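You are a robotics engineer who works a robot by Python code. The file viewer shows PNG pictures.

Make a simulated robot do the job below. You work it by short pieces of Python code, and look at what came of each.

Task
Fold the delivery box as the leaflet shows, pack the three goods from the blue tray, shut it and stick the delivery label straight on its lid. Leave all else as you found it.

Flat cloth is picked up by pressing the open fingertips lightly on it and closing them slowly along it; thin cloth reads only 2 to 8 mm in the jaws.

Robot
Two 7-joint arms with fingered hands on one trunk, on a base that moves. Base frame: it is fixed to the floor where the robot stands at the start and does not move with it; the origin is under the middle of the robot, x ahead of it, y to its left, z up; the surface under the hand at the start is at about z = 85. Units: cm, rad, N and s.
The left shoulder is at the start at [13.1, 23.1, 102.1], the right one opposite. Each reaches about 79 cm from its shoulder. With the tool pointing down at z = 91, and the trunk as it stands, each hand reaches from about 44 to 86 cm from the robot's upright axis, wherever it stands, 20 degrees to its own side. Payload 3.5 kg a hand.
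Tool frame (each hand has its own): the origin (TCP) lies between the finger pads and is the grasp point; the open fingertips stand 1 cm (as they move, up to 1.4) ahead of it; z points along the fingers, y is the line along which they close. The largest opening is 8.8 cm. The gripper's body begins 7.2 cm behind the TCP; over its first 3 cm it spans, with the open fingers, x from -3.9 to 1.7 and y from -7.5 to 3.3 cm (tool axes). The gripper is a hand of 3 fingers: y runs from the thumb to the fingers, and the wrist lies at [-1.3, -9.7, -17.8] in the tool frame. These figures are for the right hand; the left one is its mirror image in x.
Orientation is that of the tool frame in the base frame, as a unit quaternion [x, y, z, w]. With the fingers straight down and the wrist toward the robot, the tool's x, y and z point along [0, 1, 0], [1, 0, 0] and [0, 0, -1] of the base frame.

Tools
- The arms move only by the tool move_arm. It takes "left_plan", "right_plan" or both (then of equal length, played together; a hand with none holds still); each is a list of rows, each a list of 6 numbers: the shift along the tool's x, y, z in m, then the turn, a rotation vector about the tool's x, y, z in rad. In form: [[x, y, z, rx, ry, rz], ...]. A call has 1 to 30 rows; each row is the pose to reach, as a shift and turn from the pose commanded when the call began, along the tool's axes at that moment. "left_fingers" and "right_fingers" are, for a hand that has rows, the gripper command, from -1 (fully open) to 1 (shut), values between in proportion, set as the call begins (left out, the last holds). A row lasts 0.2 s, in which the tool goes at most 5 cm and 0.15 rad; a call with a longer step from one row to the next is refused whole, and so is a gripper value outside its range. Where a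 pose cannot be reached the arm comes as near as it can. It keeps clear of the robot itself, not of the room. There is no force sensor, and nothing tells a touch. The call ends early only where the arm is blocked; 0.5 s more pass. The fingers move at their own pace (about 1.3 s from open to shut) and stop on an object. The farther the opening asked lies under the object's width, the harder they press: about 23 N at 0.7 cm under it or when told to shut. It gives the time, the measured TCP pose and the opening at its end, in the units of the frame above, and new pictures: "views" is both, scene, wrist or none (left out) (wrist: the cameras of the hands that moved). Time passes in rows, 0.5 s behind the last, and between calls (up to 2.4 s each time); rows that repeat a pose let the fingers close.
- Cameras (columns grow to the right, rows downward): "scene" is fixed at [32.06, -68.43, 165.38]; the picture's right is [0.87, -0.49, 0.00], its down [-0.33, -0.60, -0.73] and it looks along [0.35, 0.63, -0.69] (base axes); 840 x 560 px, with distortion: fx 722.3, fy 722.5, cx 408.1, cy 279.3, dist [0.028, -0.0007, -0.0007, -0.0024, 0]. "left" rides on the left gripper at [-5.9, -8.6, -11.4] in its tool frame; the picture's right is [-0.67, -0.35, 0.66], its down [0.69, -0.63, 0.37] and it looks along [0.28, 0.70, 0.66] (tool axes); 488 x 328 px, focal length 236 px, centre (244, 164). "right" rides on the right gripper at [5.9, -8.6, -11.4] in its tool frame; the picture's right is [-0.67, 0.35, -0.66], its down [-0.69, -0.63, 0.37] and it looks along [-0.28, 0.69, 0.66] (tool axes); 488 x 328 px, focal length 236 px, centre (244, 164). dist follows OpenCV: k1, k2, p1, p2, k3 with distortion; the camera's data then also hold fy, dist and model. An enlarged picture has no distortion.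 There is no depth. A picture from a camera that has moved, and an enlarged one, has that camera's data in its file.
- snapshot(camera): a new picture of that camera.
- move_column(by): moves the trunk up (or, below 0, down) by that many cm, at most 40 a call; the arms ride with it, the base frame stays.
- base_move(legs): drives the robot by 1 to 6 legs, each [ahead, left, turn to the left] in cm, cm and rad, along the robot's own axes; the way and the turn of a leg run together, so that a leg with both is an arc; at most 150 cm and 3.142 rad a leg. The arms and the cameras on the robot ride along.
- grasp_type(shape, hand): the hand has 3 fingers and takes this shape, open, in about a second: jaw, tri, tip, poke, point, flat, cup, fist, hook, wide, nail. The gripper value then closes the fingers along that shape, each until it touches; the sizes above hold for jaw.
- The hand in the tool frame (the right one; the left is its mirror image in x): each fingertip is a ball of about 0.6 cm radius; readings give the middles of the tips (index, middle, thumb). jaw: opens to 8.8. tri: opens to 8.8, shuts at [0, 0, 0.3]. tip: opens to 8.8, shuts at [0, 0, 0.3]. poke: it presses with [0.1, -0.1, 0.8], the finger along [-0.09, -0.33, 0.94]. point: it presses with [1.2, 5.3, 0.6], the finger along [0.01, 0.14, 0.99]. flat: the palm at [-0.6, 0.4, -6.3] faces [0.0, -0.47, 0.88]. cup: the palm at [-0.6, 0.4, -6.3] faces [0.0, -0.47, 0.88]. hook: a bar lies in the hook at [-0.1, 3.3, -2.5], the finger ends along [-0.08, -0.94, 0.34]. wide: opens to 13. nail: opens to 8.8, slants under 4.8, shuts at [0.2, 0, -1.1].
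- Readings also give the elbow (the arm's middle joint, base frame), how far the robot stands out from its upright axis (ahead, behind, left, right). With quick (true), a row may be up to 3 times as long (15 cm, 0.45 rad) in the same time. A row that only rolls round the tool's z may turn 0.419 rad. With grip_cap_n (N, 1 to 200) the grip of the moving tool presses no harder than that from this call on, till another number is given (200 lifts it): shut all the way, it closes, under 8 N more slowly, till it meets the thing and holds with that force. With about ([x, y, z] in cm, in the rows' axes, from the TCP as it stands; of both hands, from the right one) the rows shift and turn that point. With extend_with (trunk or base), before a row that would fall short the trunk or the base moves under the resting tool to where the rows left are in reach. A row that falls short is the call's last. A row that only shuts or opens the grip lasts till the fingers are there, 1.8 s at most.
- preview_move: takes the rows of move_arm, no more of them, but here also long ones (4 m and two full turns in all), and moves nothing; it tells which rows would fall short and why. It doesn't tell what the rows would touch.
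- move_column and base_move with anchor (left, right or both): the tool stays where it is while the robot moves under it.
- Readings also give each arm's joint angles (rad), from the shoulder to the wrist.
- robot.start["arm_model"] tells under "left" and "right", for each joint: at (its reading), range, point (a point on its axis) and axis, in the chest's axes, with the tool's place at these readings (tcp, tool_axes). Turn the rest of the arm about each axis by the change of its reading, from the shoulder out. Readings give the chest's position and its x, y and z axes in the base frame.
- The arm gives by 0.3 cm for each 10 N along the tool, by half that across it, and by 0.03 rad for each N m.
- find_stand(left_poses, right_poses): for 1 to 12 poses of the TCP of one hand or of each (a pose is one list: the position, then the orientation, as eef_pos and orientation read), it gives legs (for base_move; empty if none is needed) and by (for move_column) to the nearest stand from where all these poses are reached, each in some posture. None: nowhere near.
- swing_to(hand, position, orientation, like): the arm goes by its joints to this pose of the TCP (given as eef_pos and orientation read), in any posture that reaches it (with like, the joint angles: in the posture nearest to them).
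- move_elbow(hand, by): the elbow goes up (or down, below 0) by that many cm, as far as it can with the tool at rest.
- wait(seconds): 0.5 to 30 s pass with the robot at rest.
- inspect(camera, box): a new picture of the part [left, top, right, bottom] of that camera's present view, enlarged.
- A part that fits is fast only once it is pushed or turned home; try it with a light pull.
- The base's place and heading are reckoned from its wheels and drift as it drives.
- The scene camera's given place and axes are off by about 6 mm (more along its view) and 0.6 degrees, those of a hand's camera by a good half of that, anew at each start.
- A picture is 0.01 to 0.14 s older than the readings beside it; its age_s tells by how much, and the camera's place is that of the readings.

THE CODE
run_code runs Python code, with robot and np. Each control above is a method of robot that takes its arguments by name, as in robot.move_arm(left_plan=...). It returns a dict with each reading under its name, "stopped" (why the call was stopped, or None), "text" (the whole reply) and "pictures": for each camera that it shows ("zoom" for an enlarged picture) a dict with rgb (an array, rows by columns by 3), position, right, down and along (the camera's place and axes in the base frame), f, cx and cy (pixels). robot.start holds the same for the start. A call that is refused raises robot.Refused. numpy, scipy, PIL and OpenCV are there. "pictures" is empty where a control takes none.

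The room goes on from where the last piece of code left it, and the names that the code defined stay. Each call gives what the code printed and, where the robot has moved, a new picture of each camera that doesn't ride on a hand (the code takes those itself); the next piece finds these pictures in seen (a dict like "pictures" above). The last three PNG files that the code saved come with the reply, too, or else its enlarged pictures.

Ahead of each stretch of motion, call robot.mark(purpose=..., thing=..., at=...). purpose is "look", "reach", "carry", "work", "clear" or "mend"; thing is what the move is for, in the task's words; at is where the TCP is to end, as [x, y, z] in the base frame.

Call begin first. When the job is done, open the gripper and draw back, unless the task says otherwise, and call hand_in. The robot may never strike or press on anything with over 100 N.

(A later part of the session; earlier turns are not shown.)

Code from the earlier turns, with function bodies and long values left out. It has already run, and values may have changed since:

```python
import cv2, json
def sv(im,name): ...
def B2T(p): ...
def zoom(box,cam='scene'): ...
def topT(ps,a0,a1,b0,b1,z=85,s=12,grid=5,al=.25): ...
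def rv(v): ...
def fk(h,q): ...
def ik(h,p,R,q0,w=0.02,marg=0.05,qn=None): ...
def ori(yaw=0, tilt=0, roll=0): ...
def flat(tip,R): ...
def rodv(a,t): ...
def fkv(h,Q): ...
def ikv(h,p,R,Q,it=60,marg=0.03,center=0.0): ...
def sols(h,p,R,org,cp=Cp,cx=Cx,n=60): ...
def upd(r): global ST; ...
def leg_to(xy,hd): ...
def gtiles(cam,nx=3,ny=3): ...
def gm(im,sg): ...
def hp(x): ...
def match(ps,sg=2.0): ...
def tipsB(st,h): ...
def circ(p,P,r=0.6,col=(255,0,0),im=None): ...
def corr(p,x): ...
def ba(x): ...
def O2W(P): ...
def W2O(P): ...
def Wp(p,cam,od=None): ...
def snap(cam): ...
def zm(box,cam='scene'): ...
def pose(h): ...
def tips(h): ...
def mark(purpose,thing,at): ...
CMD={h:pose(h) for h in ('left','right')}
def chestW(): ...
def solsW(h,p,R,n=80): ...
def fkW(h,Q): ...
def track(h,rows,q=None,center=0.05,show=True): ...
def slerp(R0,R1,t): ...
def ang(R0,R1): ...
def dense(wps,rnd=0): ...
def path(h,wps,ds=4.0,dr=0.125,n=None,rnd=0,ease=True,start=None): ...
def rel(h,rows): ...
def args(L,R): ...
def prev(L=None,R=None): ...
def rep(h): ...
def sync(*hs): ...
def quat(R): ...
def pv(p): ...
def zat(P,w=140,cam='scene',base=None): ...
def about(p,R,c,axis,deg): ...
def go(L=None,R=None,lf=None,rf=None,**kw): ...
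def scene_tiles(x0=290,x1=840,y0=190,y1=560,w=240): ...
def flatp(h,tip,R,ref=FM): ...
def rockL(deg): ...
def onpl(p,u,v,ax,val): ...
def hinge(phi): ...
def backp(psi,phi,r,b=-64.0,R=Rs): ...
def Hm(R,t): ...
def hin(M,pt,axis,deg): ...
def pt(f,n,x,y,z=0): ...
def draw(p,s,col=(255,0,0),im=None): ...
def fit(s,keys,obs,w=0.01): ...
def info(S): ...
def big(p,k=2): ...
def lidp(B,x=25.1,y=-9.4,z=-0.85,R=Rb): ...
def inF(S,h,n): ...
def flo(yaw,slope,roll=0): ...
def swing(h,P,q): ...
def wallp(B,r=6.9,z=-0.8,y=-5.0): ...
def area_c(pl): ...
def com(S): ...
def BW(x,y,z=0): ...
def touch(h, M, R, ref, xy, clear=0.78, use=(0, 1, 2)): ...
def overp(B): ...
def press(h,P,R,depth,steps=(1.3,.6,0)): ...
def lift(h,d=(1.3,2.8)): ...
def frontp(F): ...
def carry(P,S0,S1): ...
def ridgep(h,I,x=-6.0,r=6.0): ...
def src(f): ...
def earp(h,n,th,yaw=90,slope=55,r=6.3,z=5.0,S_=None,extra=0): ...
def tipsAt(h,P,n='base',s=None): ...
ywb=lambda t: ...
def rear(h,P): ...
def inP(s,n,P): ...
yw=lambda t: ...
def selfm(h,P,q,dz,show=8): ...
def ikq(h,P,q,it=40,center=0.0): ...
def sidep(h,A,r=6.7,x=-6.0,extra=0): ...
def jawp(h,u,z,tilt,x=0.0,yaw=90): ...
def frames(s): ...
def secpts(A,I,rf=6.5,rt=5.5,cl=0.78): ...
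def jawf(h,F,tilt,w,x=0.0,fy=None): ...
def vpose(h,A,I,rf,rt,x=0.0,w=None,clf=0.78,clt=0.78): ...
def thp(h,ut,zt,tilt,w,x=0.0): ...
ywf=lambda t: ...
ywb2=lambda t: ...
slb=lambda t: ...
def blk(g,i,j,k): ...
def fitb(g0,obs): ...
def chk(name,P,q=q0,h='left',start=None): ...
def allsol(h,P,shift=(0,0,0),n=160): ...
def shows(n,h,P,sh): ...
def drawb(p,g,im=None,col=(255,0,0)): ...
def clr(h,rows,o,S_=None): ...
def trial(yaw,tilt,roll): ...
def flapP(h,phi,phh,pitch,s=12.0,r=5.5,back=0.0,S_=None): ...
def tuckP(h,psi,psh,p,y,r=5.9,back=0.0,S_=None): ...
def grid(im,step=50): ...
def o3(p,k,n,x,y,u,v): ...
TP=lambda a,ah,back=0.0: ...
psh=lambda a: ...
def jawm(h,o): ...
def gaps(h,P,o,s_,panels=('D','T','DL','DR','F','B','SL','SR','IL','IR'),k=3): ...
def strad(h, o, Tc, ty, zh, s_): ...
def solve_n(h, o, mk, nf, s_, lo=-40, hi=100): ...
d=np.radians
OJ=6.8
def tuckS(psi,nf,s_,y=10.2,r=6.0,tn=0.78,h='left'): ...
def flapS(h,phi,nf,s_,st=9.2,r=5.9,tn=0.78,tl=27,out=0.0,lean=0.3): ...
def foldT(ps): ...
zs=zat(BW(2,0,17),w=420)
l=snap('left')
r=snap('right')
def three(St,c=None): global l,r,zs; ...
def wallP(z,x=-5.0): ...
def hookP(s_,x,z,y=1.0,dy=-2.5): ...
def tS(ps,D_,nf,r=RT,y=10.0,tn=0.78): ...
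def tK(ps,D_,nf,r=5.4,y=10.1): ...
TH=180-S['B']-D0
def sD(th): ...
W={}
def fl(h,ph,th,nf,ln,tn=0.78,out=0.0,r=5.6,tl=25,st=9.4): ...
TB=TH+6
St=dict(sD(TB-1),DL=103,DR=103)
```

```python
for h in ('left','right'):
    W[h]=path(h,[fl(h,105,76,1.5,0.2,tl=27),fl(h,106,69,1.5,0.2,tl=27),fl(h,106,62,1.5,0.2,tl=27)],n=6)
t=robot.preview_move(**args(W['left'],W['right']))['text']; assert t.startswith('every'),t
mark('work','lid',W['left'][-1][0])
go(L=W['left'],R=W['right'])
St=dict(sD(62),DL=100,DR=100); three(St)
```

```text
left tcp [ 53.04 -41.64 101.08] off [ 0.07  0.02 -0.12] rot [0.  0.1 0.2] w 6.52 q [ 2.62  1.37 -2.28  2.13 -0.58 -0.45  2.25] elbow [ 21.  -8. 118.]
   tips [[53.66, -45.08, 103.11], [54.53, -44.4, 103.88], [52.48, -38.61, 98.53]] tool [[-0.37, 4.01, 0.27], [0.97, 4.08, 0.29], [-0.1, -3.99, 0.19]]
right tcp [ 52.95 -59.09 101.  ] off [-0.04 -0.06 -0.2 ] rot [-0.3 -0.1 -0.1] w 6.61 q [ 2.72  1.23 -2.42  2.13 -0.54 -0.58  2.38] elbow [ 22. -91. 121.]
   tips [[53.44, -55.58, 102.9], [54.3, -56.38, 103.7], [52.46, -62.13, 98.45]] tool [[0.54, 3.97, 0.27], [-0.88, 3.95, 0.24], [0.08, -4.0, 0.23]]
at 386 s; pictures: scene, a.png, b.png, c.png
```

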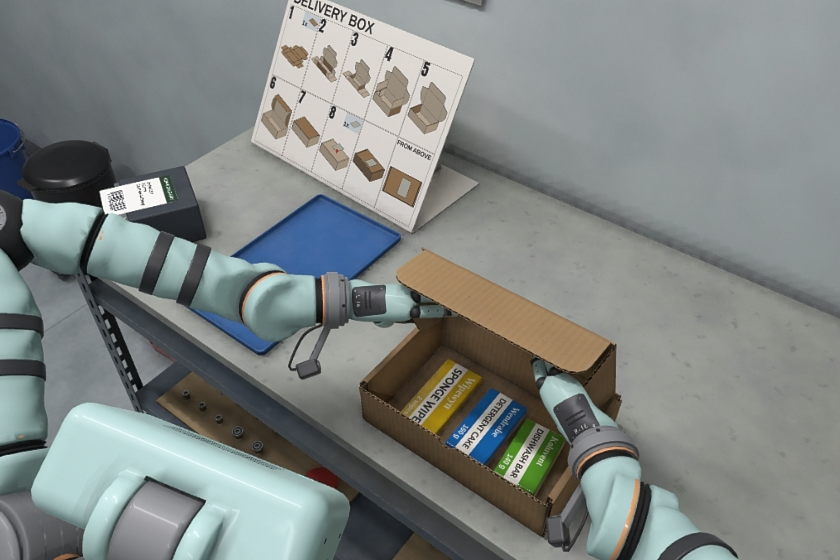

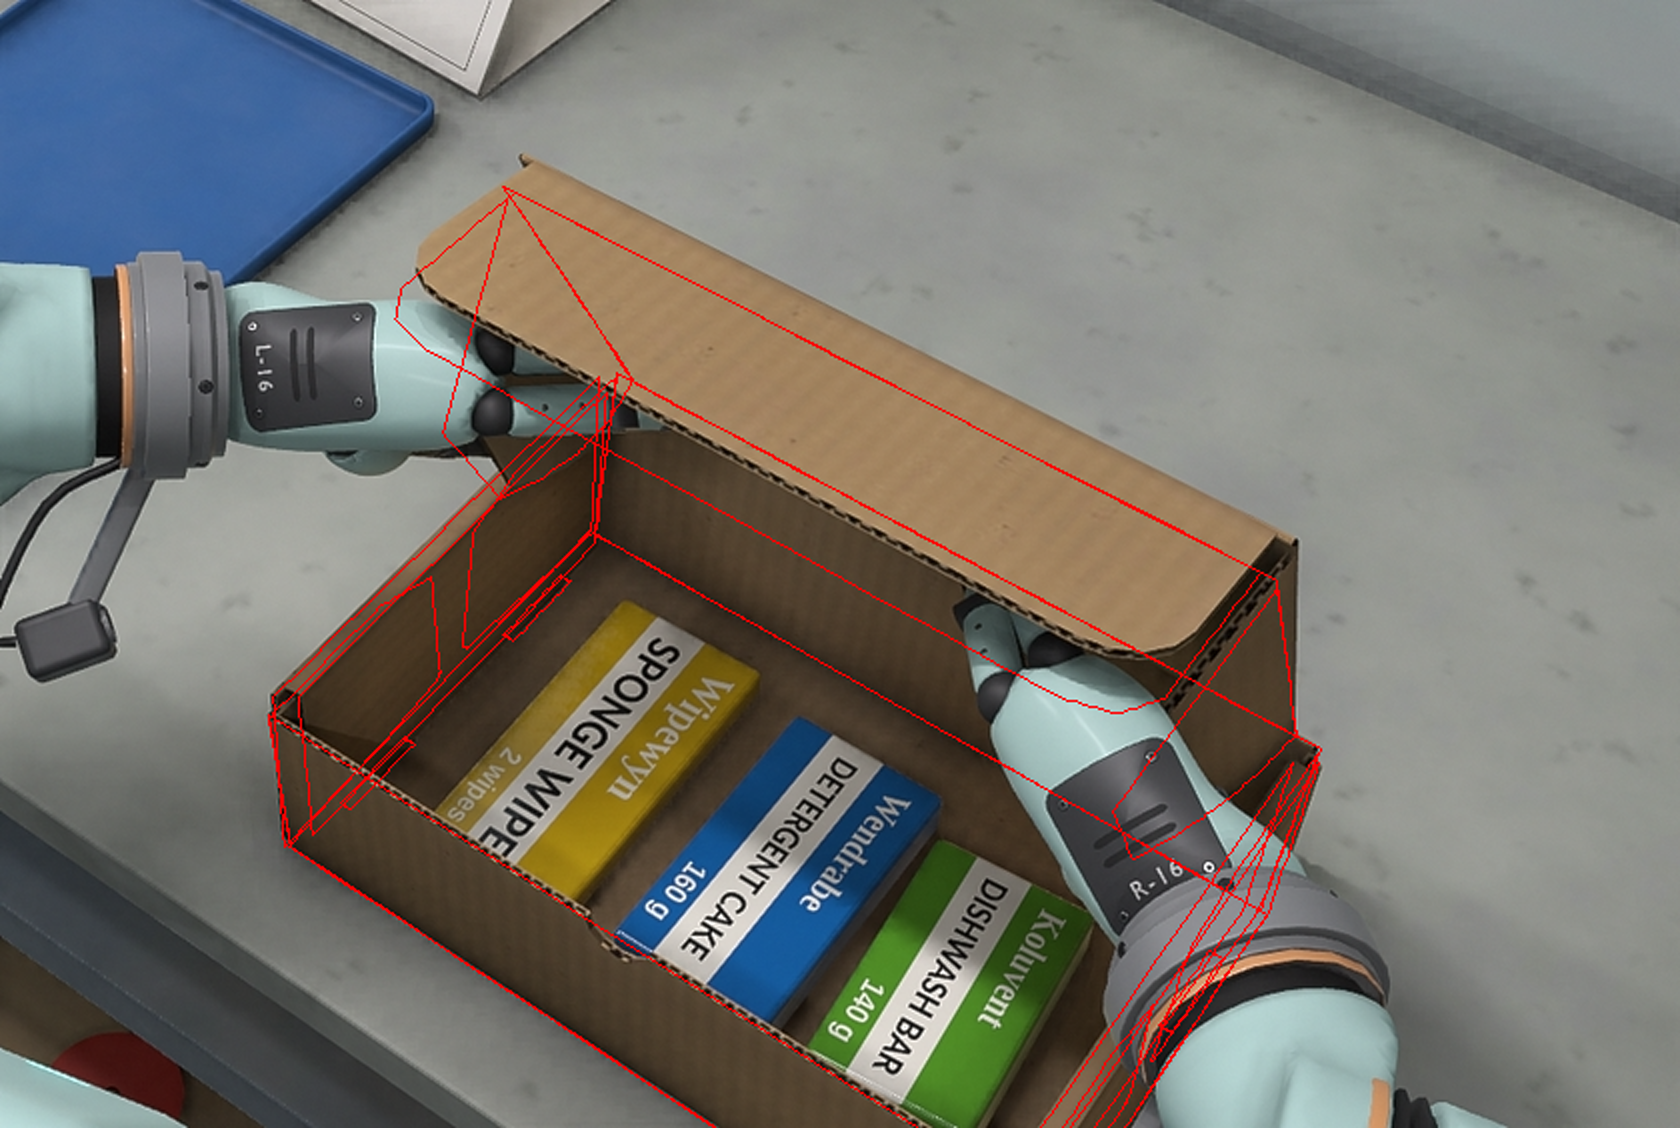

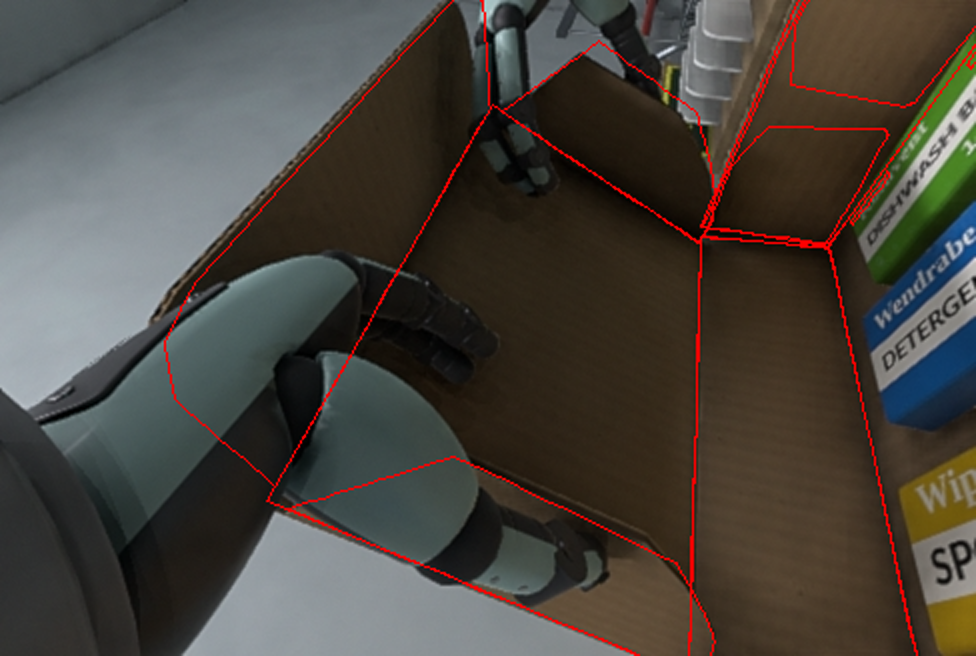

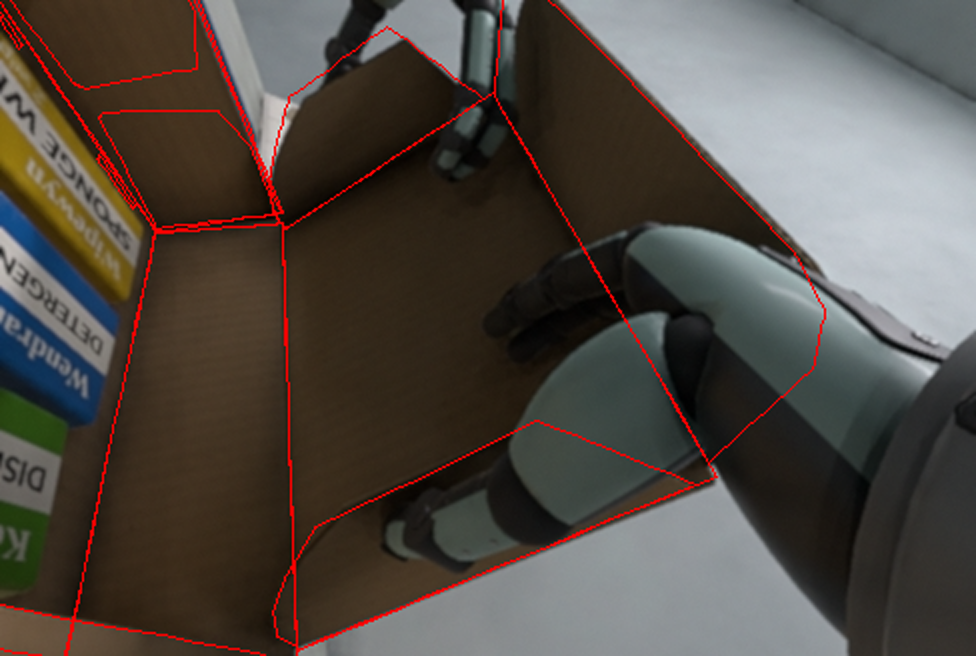

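```python
ob=[o3(zs,2,'D',33.47,12.55,522,160),o3(zs,2,'D',33.47,-12.55,1294,545),o3(zs,2,'T',40.55,10.2,428,287),o3(zs,2,'T',40.55,-10,1105,652),
    o3(l,2,'DR',30.3,-19.55,582,53),o3(r,2,'DL',30.3,19.55,407,40),o3(r,2,'DL',23.9,19.55,303,103),o3(l,2,'DL',23.9,19.55,645,530),o3(r,2,'DR',23.9,-19.55,322,532),o3(zs,2,'DL',23.9,19.55,508,486)]
St=fit(dict(sD(67),DL=100,DR=100),['D','T','DL','DR'],ob); print('theta',180-St['B']-St['D'])
for h,n in (('left','DL'),('right','DR')): print([np.round(inP(St,n,t),2) for t in tips(h)])
z1=zat(BW(7,12.7,8.5),w=90); sv(z1['rgb'],'a.png')
z2=zat(BW(7,-12.7,8.5),w=110,cam='left'); sv(cv2.resize(z2['rgb'],None,fx=2,fy=2,interpolation=cv2.INTER_CUBIC),'b.png')
z3=zat(BW(7,12.7,8.5),w=110,cam='right'); sv(cv2.resize(z3['rgb'],None,fx=2,fy=2,interpolation=cv2.INTER_CUBIC),'c.png')
```

```text
{'D': 30.34, 'T': 55.76, 'DL': 102.35, 'DR': 98.89} res mm [0.4 1.1 4.2 5.6 1.5 0.8 0.9 4.7 5.  1.5]
theta 65.51001937597144
[array([29.2, 17.3,  6.4]), array([29.5, 16.1,  6. ]), array([25.5, 18.8, -0.5])]
[array([ 29.1, -17.2,   6.7]), array([ 29.5, -16. ,   6.1]), array([ 25.5, -18.9,  -0.2])]
at 386 s; pictures: a.png, b.png, c.png
```

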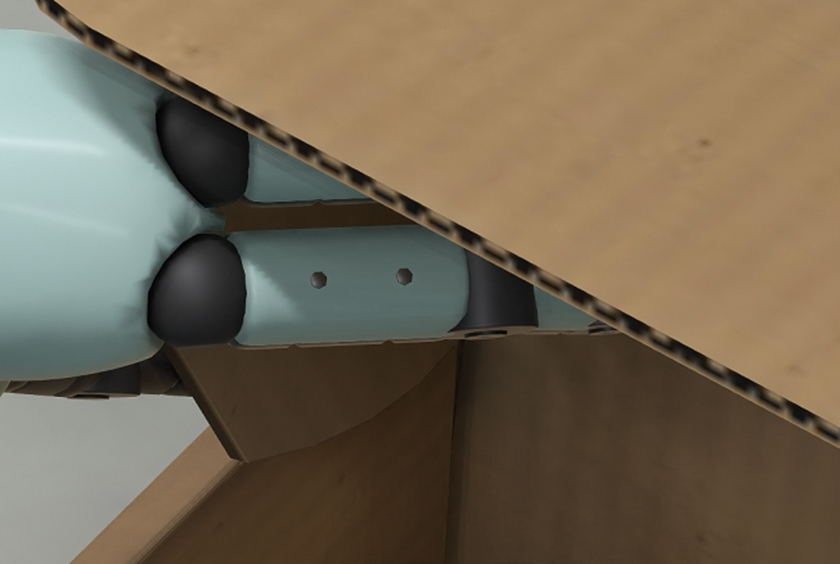

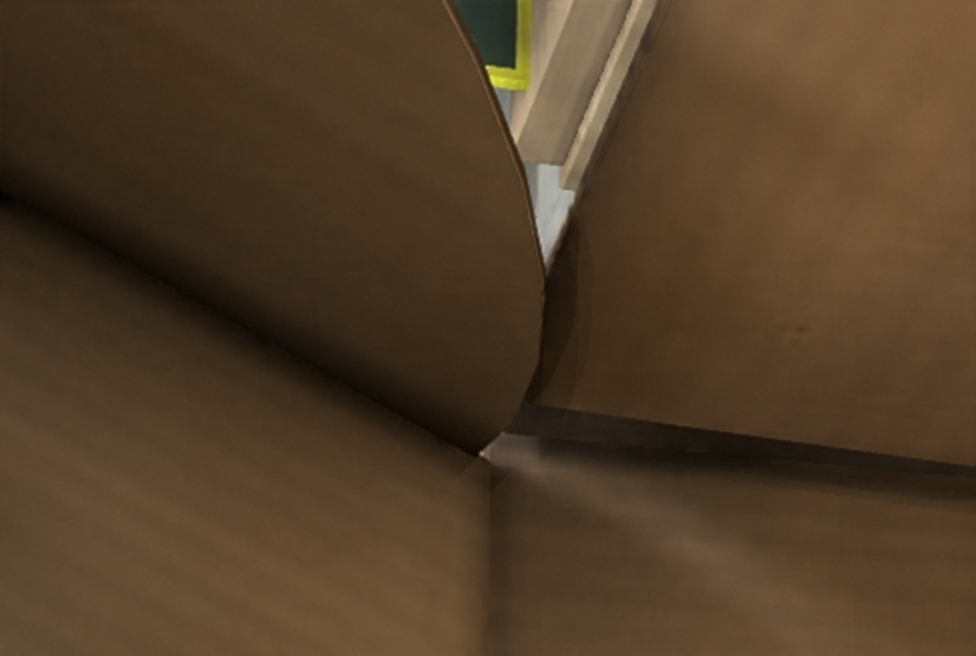

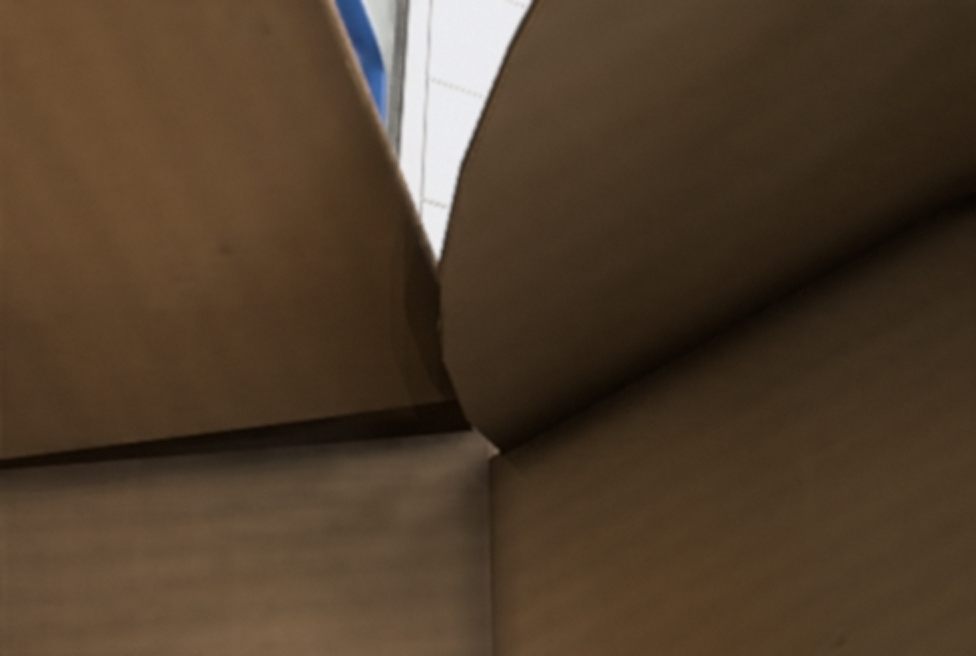

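```python
for h in ('left','right'):
    W[h]=[fl(h,103,61,1.5,0.2,tl=27),fl(h,100,59,1.5,0.2,tl=27),fl(h,98.5,57.5,1.5,0.2,tl=27),fl(h,93,57.5,1.5,0.2,tl=27),fl(h,86,58,1.7,0.2,tl=27),fl(h,81,58.5,1.9,0.2,tl=27)]
t=robot.preview_move(**args(W['left'],W['right']))['text']; assert t.startswith('every'),t
go(L=W['left'],R=W['right'])
St=dict(sD(62),DL=90,DR=90,T=56); three(St)
```

```text
left tcp [ 52.2  -39.31 100.44] off [-0.19  0.06 -0.14] rot [-0.4  0.1 -0.1] w 6.69 q [ 2.32  1.52 -1.98  2.12 -0.92 -0.25  2.26] elbow [ 20.  -5. 114.]
   tips [[52.38, -42.86, 102.35], [53.25, -42.3, 103.2], [52.17, -35.94, 97.99]] tool [[-0.37, 4.01, 0.27], [0.97, 4.08, 0.29], [0.05, -4.16, 0.2]]
right tcp [ 52.48 -61.48 100.5 ] off [ 0.07 -0.15 -0.08] rot [-0.3  0.1 -0.1] w 6.82 q [ 2.51  1.41 -2.19  2.12 -0.81 -0.38  2.29] elbow [ 21. -96. 117.]
   tips [[52.56, -57.86, 102.24], [53.44, -58.54, 103.13], [52.38, -64.81, 98.13]] tool [[0.54, 3.97, 0.27], [-0.88, 3.95, 0.24], [0.0, -4.09, 0.15]]
at 388 s; pictures: scene, a.png, b.png, c.png
```

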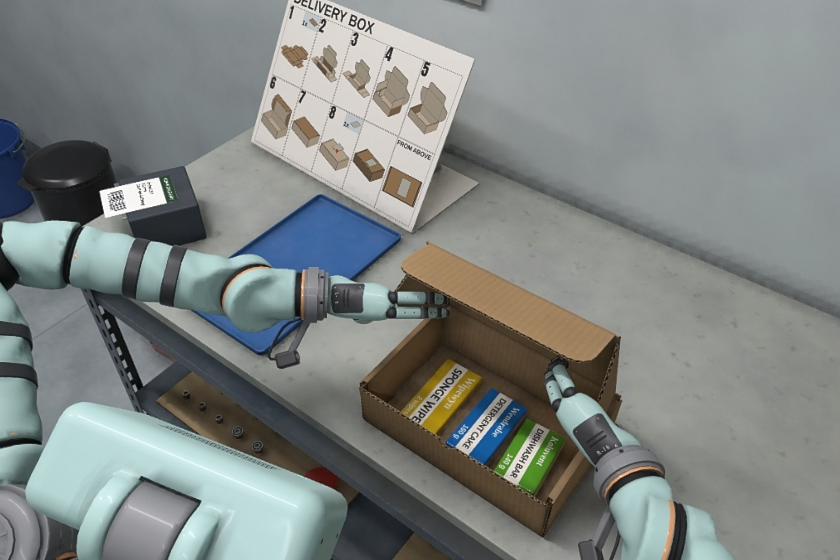

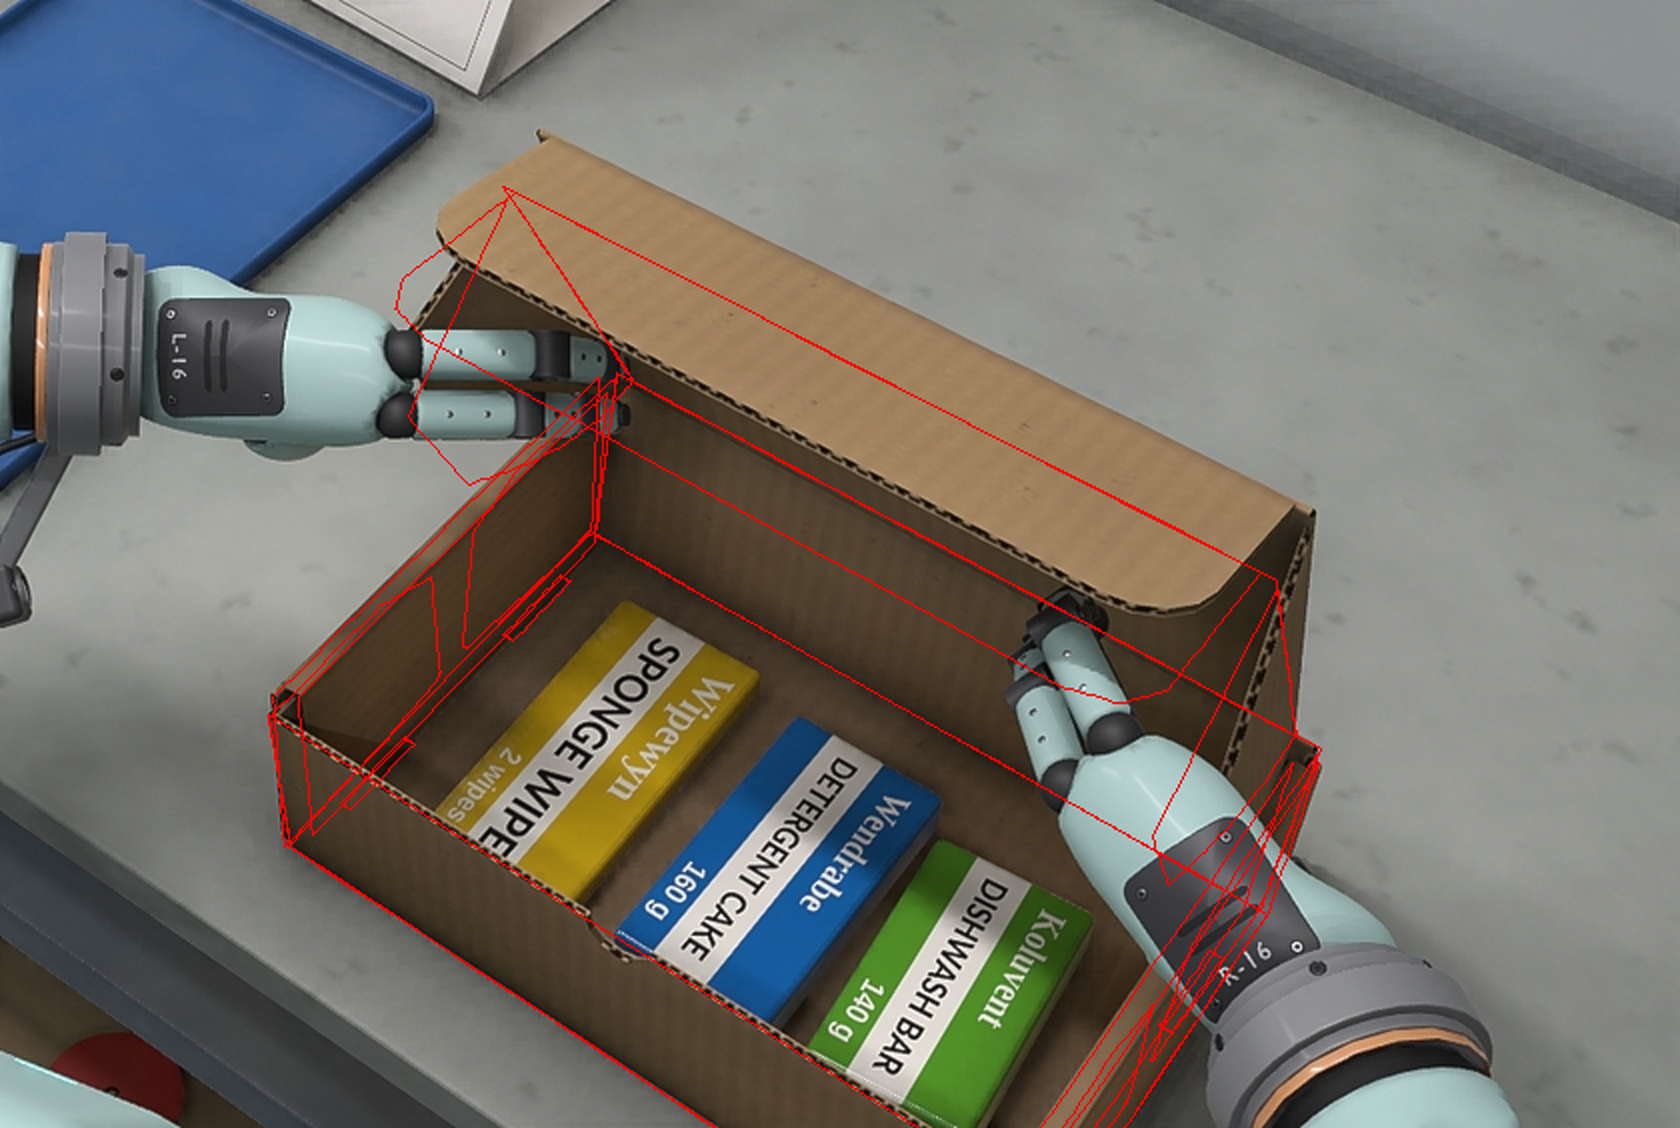

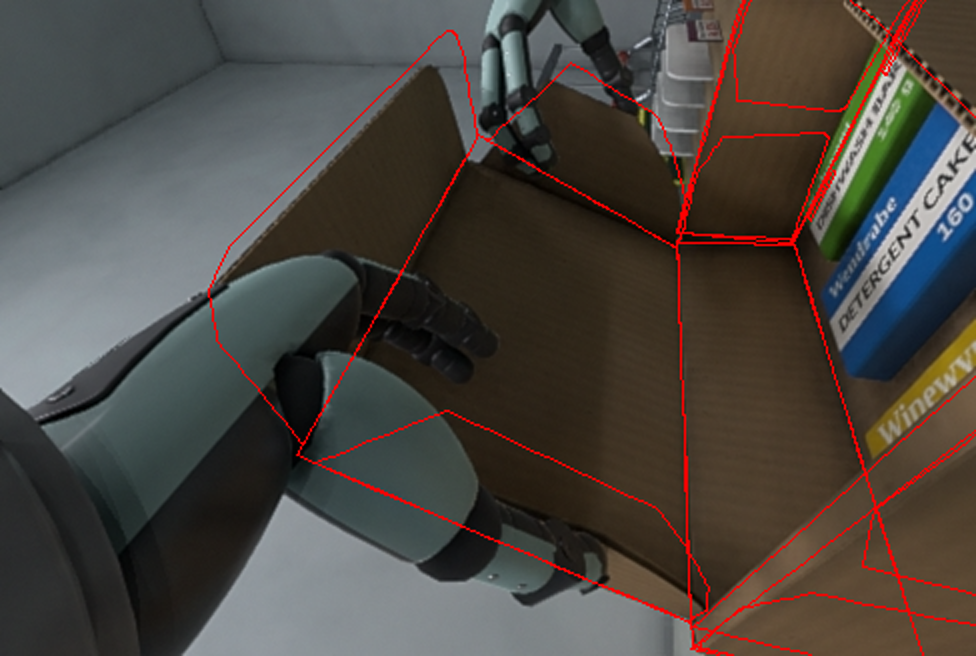

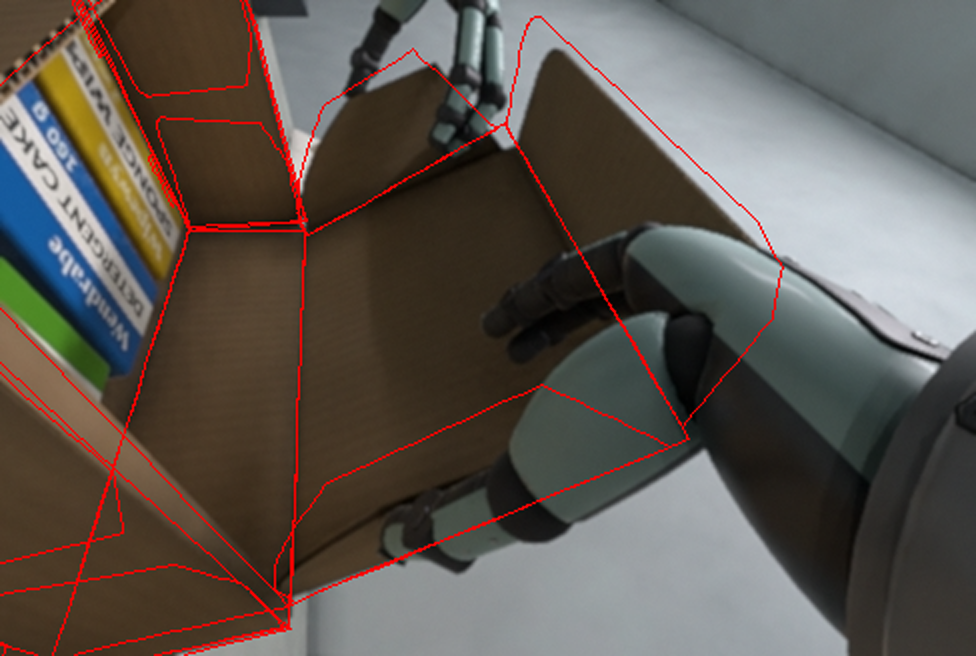

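```python
ob=[o3(zs,2,'D',33.47,12.55,540,135),o3(zs,2,'D',33.47,-12.55,1312,514),o3(zs,2,'T',40.55,10.2,445,250),o3(zs,2,'T',40.55,-10,1125,607),
    o3(l,2,'DR',30.3,-19.55,552,82),o3(l,2,'DR',23.9,-19.55,636,118),o3(r,2,'DL',30.3,19.55,431,66),o3(r,2,'DL',23.9,19.55,343,100),o3(l,2,'D',33.47,-12.55,470,160),o3(r,2,'D',33.47,12.55,513,148)]
St=fit(dict(sD(70),DL=75,DR=75),['D','T','DL','DR'],ob); print('theta',180-St['B']-St['D'])
for h,n in (('left','DL'),('right','DR')): print([np.round(inP(St,n,t),2) for t in tips(h)])
z1=zat(BW(7,12.7,8.5),w=90); sv(z1['rgb'],'a.png')
z2=zat(BW(7,-12.7,10.5),w=130,cam='left'); sv(cv2.resize(z2['rgb'],None,fx=2,fy=2,interpolation=cv2.INTER_CUBIC),'b.png')
z3=zat(BW(7,12.7,9.5),w=130,cam='left'); sv(cv2.resize(z3['rgb'],None,fx=2,fy=2,interpolation=cv2.INTER_CUBIC),'c.png')
```

```text
{'D': 27.17, 'T': 55.92, 'DL': 73.8, 'DR': 80.79} res mm [0.1 1.5 5.  4.6 2.7 3.1 2.6 2.9 0.8 0.9]
theta 68.68233243797744
[array([28.7, 16.4,  6.4]), array([29.2, 15.5,  5.5]), array([24.8, 20. ,  0.2])]
[array([ 28.6, -17. ,   5.8]), array([ 29.1, -16. ,   5. ]), array([ 24.8, -19.8,  -0.8])]
at 388 s; pictures: a.png, b.png, c.png
```

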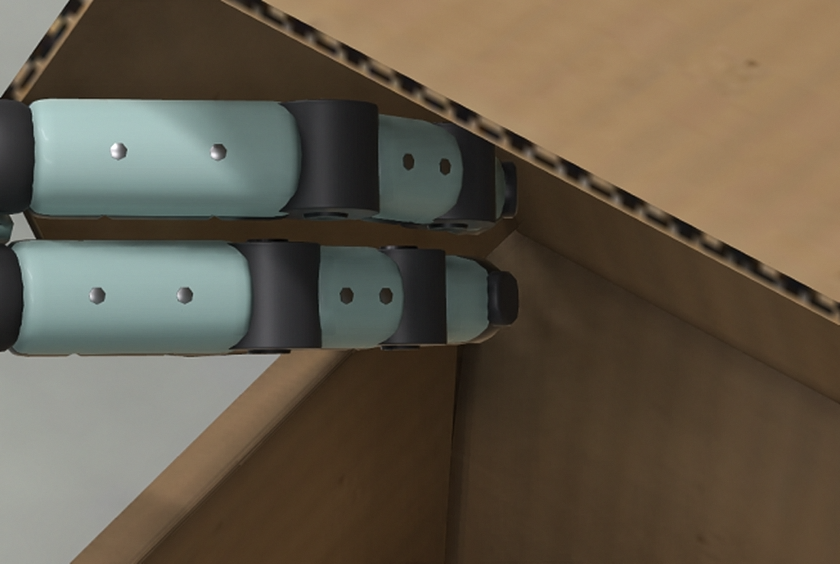

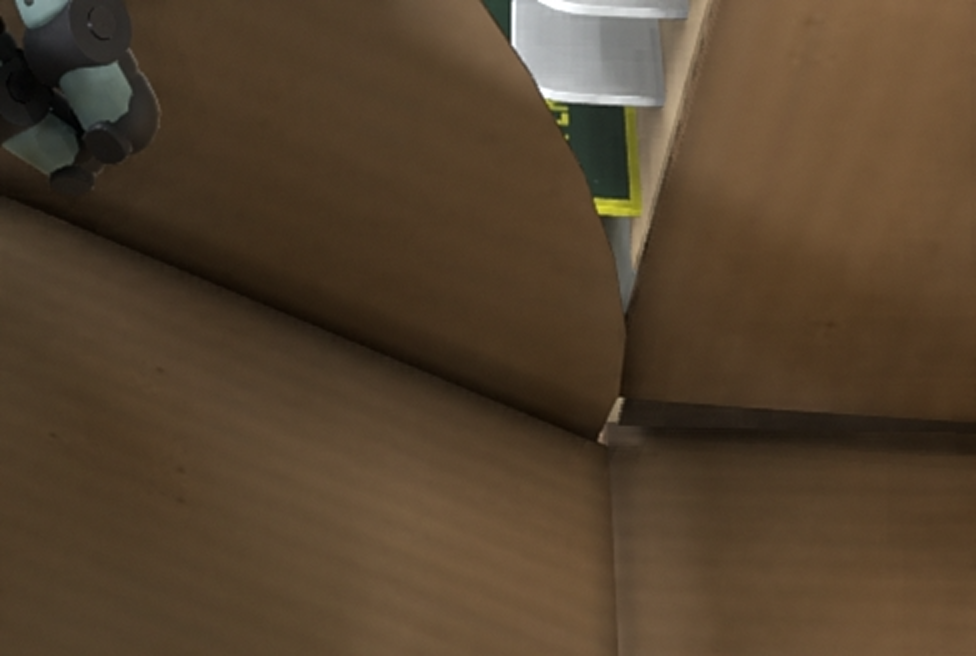

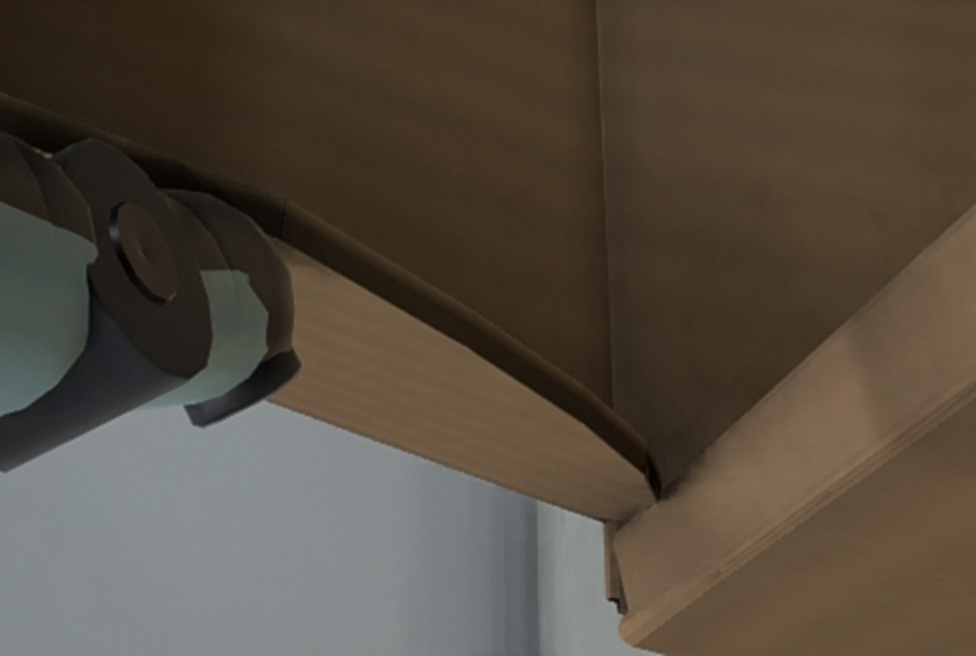

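```python
S=dict(St); THn=180-S['B']-S['D']
def pin(h,ph,th,phh=72,pitch=55,tl=10,s=12.2,r=5.7,back=0.0):
    g=1 if h=='left' else -1
    p,R=flapP(h,ph,phh,pitch,s=s,r=r,S_=sD(th)); c=p+0.3*R[:,2]
    best=max((R@rv([d(tl)*k,0,0]) for k in (1,-1)),key=lambda Q:-g*(Q[:,2]@frames(S)['base'][:3,1]))
    return c-(0.3+back)*best[:,2],best
for h in ('left','right'):
    A=pin(h,76,THn); print(h,np.round(A[0]-CMD[h][0],2),'rot %.0f'%np.degrees(ang(A[1],CMD[h][1])))
    g=1 if h=='left' else -1
    m=(CMD[h][0]*0.5+A[0]*0.5+[-0.3,g*0.3,0],slerp(CMD[h][1],A[1],0.45))
    rows=path(h,[m,A],ds=1.6,dr=0.1,rnd=1.0,n=5); W[h]=rows
    for ph in (78,55): print(ph,[gaps(h,P,OJ,dict(S,DL=ph,DR=ph),k=1)[0] for P in rows])
    seq=[pin(h,86,THn+1,74),pin(h,96,THn,78)]+[pin(h,96,th,78,np.interp(th,[42,69],[64,55])) for th in (62,55,48,42)]
    o=track(h,rows+seq,show=2)
    print([gaps(h,P,0.0,dict(sD(th),DL=96,DR=96),panels=('T','SL','SR','IL','IR','F','D'),k=1)[0] for P,th in zip(seq[1:],(THn,62,55,48,42))],gaps(h,seq[1],0.0,dict(S,DL=96,DR=96),panels=('DL','DR'),k=6))
```

```text
left [-0.29  3.14  1.95] rot 44
78 [(0.2, 'DL', 'T0'), (1.6, 'DL', 'T0'), (2.5, 'DL', 'T0'), (2.8, 'DL', 'I2h'), (2.8, 'DL', 'I2h')]
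55 [(1.1, 'DL', 'T1'), (-0.2, 'DL', 'T0'), (-0.1, 'DL', 'T0'), (0.8, 'DL', 'T0'), (1.1, 'DL', 'T0')]
0 [ 1.83  1.54 -1.37  2.06 -1.31  0.07  2.32] err 0.00 elbow [ 20.  -3. 109.] wrist [ 40. -24. 107.]
2 [ 1.54  1.46 -0.87  1.9  -1.12  0.67  1.51] err 0.00 elbow [ 21.  -3. 105.] wrist [ 42. -22. 111.]
4 [ 1.64  1.42 -0.89  1.79 -1.17  0.98  1.21] err 0.00 elbow [ 23.  -4. 106.] wrist [ 44. -22. 114.]
6 [ 1.67  1.42 -0.94  1.89 -1.28  0.81  1.48] err 0.00 elbow [ 23.  -4. 106.] wrist [ 42. -24. 113.]
8 [ 1.58  1.52 -0.96  2.09 -1.41  0.56  1.6 ] err 0.00 elbow [ 20.  -2. 106.] wrist [ 38. -24. 109.]
10 [ 1.5   1.57 -1.02  2.23 -1.77  0.33  1.88] err 0.00 elbow [ 19.  -2. 105.] wrist [ 36. -25. 105.]
[(3.3, 'T', 'M3'), (3.1, 'T', 'M3'), (2.9, 'T', 'M3'), (2.6, 'T', 'M3'), (2.4, 'T', 'M3')] [(-0.3, 'DL', 'I0'), (-0.3, 'DL', 'I1'), (-0.1, 'DL', 'T0'), (-0.0, 'DL', 'M1'), (0.1, 'DL', 'M0'), (0.2, 'DL', 'I1h')]
right [-0.28 -3.14  1.95] rot 44
78 [(0.2, 'DR', 'T0'), (1.6, 'DR', 'T0'), (2.5, 'DR', 'T0'), (2.8, 'DR', 'I2h'), (2.8, 'DR', 'I2h')]
55 [(1.1, 'DR', 'T1'), (-0.2, 'DR', 'T0'), (-0.1, 'DR', 'T0'), (0.8, 'DR', 'T0'), (1.1, 'DR', 'T0')]
0 [ 2.33  1.47 -1.95  2.08 -1.07 -0.17  2.3 ] err 0.00 elbow [ 21. -97. 114.] wrist [ 40. -77. 107.]
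2 [ 1.77  1.47 -1.15  1.93 -1.04  0.53  1.56] err 0.00 elbow [ 22. -99. 108.] wrist [ 42. -79. 111.]
4 [ 1.82  1.43 -1.12  1.82 -1.09  0.85  1.26] err 0.00 elbow [ 23. -98. 108.] wrist [ 44. -79. 114.]
6 [ 1.88  1.42 -1.19  1.91 -1.23  0.69  1.56] err 0.00 elbow [ 24. -98. 109.] wrist [ 42. -77. 113.]
8 [ 1.84  1.5  -1.26  2.11 -1.47  0.44  1.77] err 0.00 elbow [ 22. -99. 109.] wrist [ 38. -76. 109.]
10 [ 1.69  1.53 -1.23  2.25 -2.09  0.31  2.25] err 0.00 elbow [  21. -100.  107.] wrist [ 36. -76. 105.]
[(3.3, 'T', 'M3'), (3.1, 'T', 'M3'), (2.9, 'T', 'M3'), (2.6, 'T', 'M3'), (2.4, 'T', 'M3')] [(-0.3, 'DR', 'I0'), (-0.3, 'DR', 'I1'), (-0.1, 'DR', 'T0'), (-0.0, 'DR', 'M1'), (0.1, 'DR', 'M0'), (0.2, 'DR', 'I1h')]
at 388 s; pictures: none, as the robot has not moved
```

```python
for h in ('left','right'):
    A=pin(h,76,THn,70,60,13); g=1 if h=='left' else -1
    m=(CMD[h][0]*0.5+A[0]*0.5+[-0.2,g*0.3,0],slerp(CMD[h][1],A[1],0.45))
    W[h]=path(h,[m,A],ds=1.6,dr=0.125,rnd=1.0); print(len(W[h]),np.degrees(ang(A[1],CMD[h][1])))
t=robot.preview_move(**args(W['left'],W['right']))['text']; assert t.startswith('every'),t
mark('mend','lid flaps',W['left'][-1][0])
go(L=W['left'],R=W['right'])
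three(dict(S,DL=78,DR=78))
```

```text
8 45.67359720798391
8 45.67359720798392
left tcp [ 52.13 -36.16 102.6 ] off [0.   0.06 0.04] rot [-0.   0.1  0. ] w 6.7 q [ 1.75  1.41 -0.99  1.71 -1.08  1.11  1.11] elbow [ 23.  -5. 107.]
   tips [[50.17, -39.67, 102.24], [50.93, -40.13, 103.24], [54.28, -32.59, 102.41]] tool [[-0.37, 4.01, 0.27], [0.97, 4.08, 0.29], [0.05, -4.16, 0.2]]
right tcp [ 52.24 -64.4  102.52] off [ 0.08  0.07 -0.04] rot [ 0.2 -0.1  0.2] w 6.82 q [ 1.85  1.4  -1.11  1.74 -1.04  1.02  1.16] elbow [ 24. -98. 108.]
   tips [[50.19, -60.98, 102.03], [50.99, -60.59, 103.13], [54.31, -67.92, 102.32]] tool [[0.54, 3.97, 0.27], [-0.88, 3.95, 0.24], [0.0, -4.09, 0.15]]
at 390 s; pictures: scene, a.png, b.png, c.png
```

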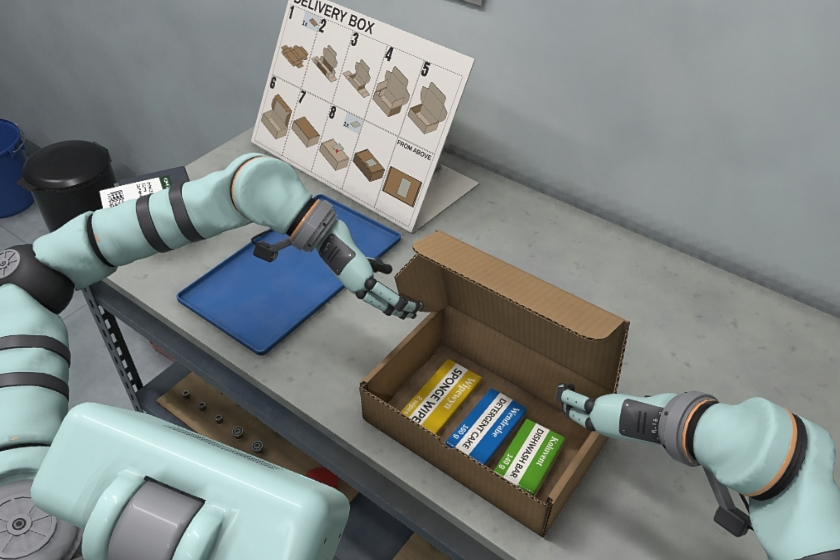

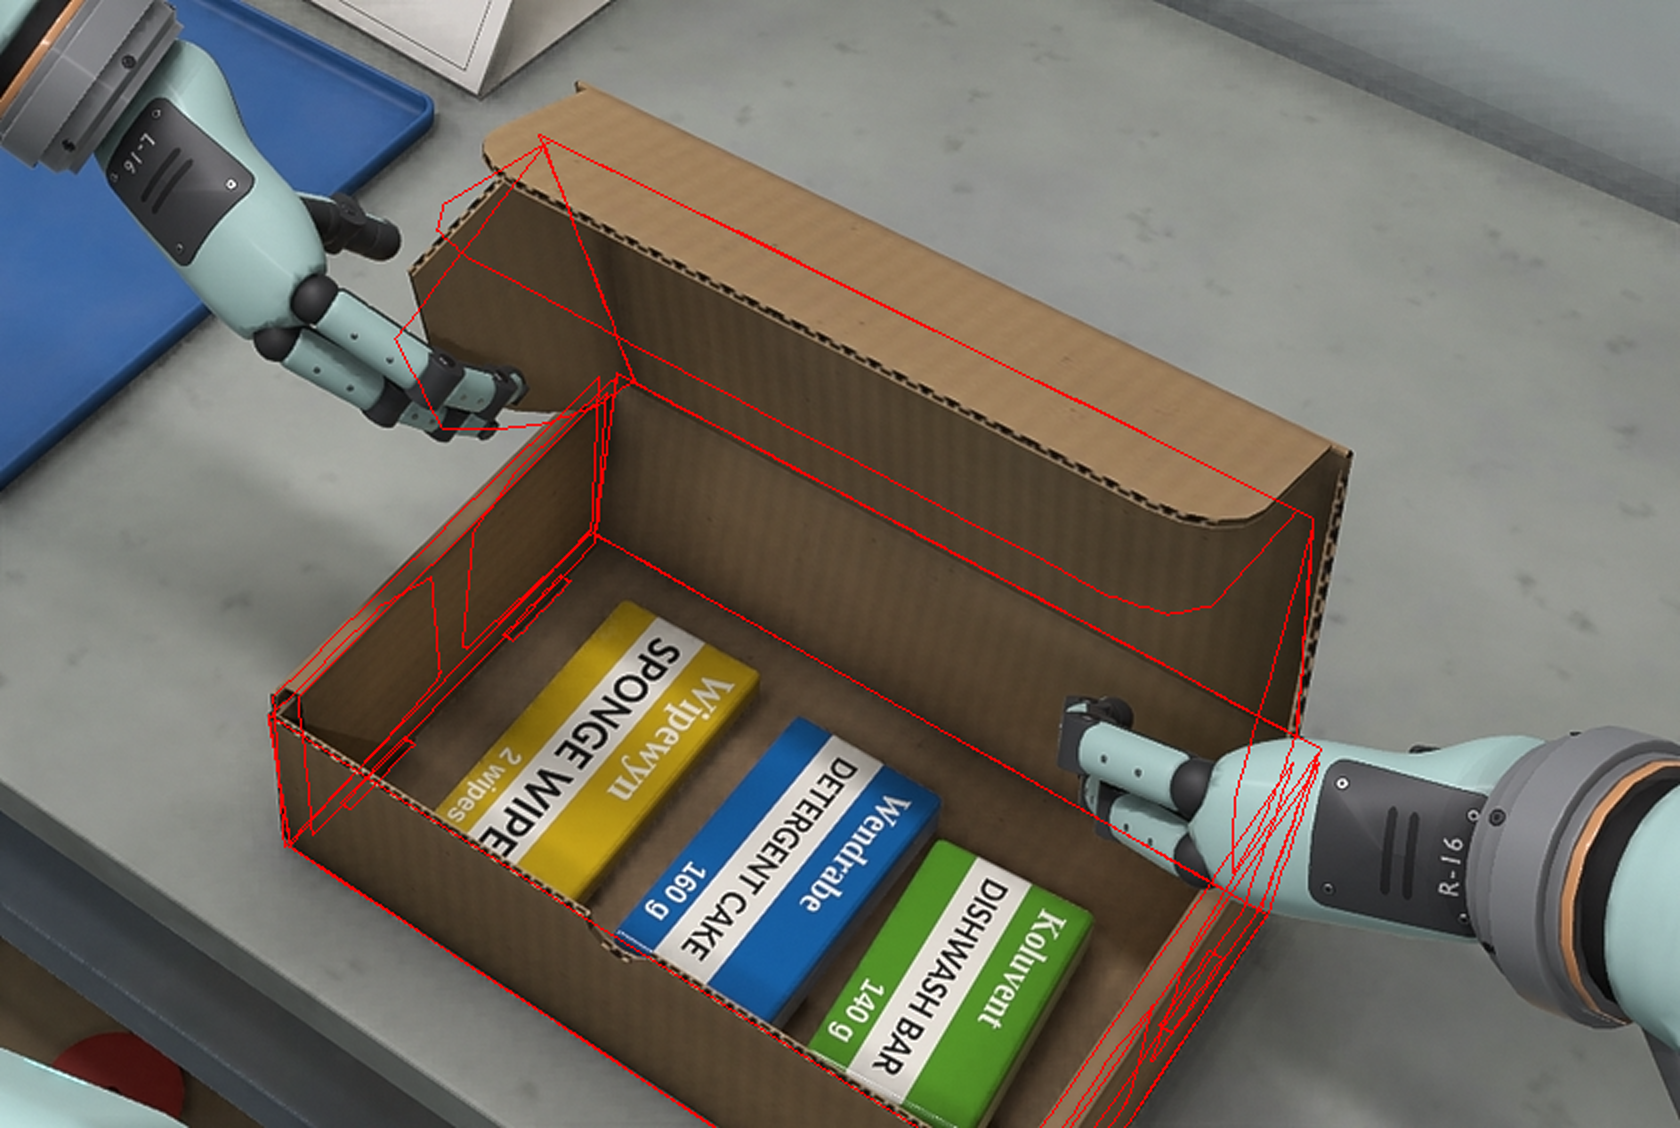

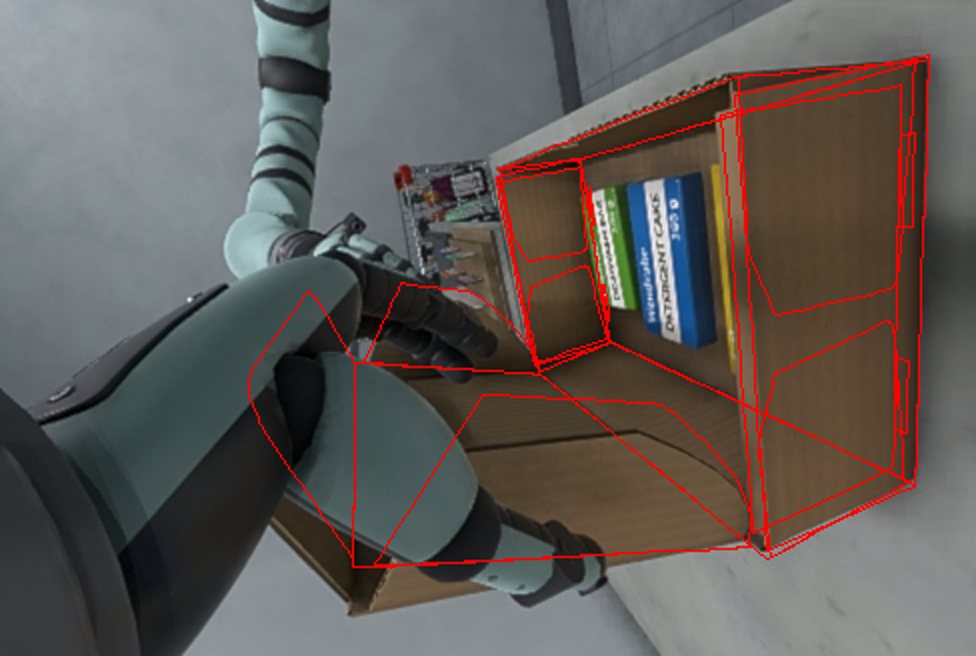

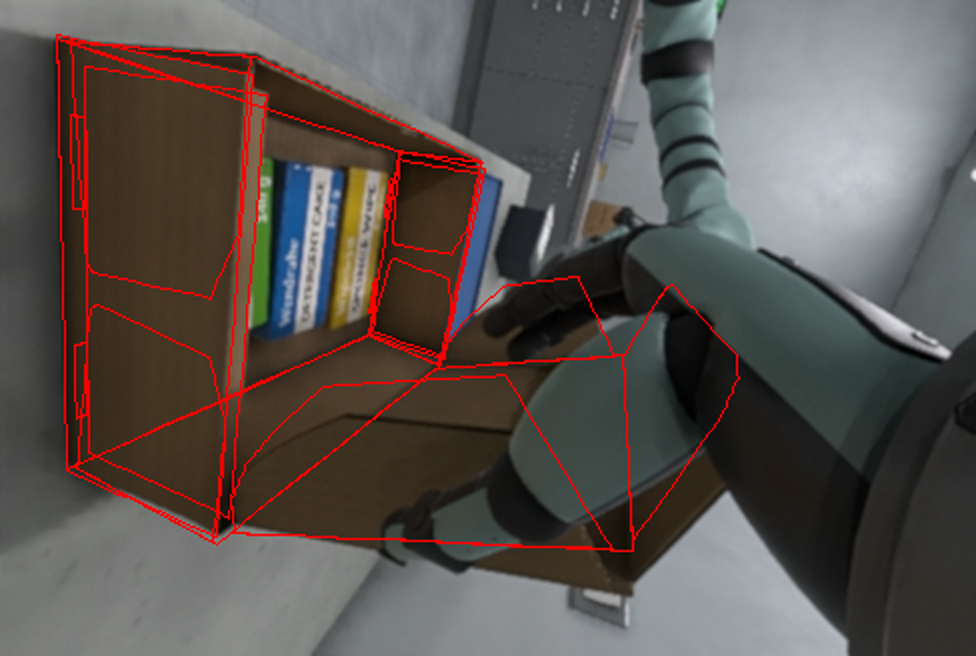

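```python
ob=[o3(zs,2,'D',33.47,12.55,577,87),o3(zs,2,'D',33.47,-12.55,1349,457),o3(zs,2,'T',40.55,10.2,492,168),o3(zs,2,'T',40.55,-10,1185,520),o3(zs,2,'DL',30.3,19.55,412,275),
    o3(l,2,'DL',23.9,19.55,637,434),o3(l,2,'D',33.47,12.55,350,612),o3(r,2,'DR',23.9,-19.55,346,418),o3(r,2,'D',33.47,-12.55,631,592)]
St=fit(dict(sD(77),DL=75,DR=75),['D','T','DL','DR'],ob); print('theta',180-St['B']-St['D'])
for h,n in (('left','DL'),('right','DR')): print([np.round(inP(St,n,t),2) for t in tips(h)])
sv(cv2.resize(draw(zs,St),None,fx=2,fy=2,interpolation=cv2.INTER_CUBIC),'a.png')
z2=zat(BW(8,-12.7,8.5),w=90,cam='right'); sv(cv2.resize(z2['rgb'],None,fx=2,fy=2,interpolation=cv2.INTER_CUBIC),'b.png')
z1=zat(BW(8,12.7,8.5),w=70); sv(z1['rgb'],'c.png')
```

```text
{'D': 20.61, 'T': 54.85, 'DL': 74.91, 'DR': 75.5} res mm [0.2 1.4 4.9 7.2 1.9 3.  2.  1.3 3.3]
theta 75.24477044666148
[array([28.5, 20.7,  4.1]), array([29.3, 19.7,  4.3]), array([27.6, 18.7, -3.7])]
[array([ 28.3, -20.8,   4.1]), array([ 29.2, -19.7,   4.2]), array([ 27.5, -18.6,  -3.6])]
at 390 s; pictures: a.png, b.png, c.png
```

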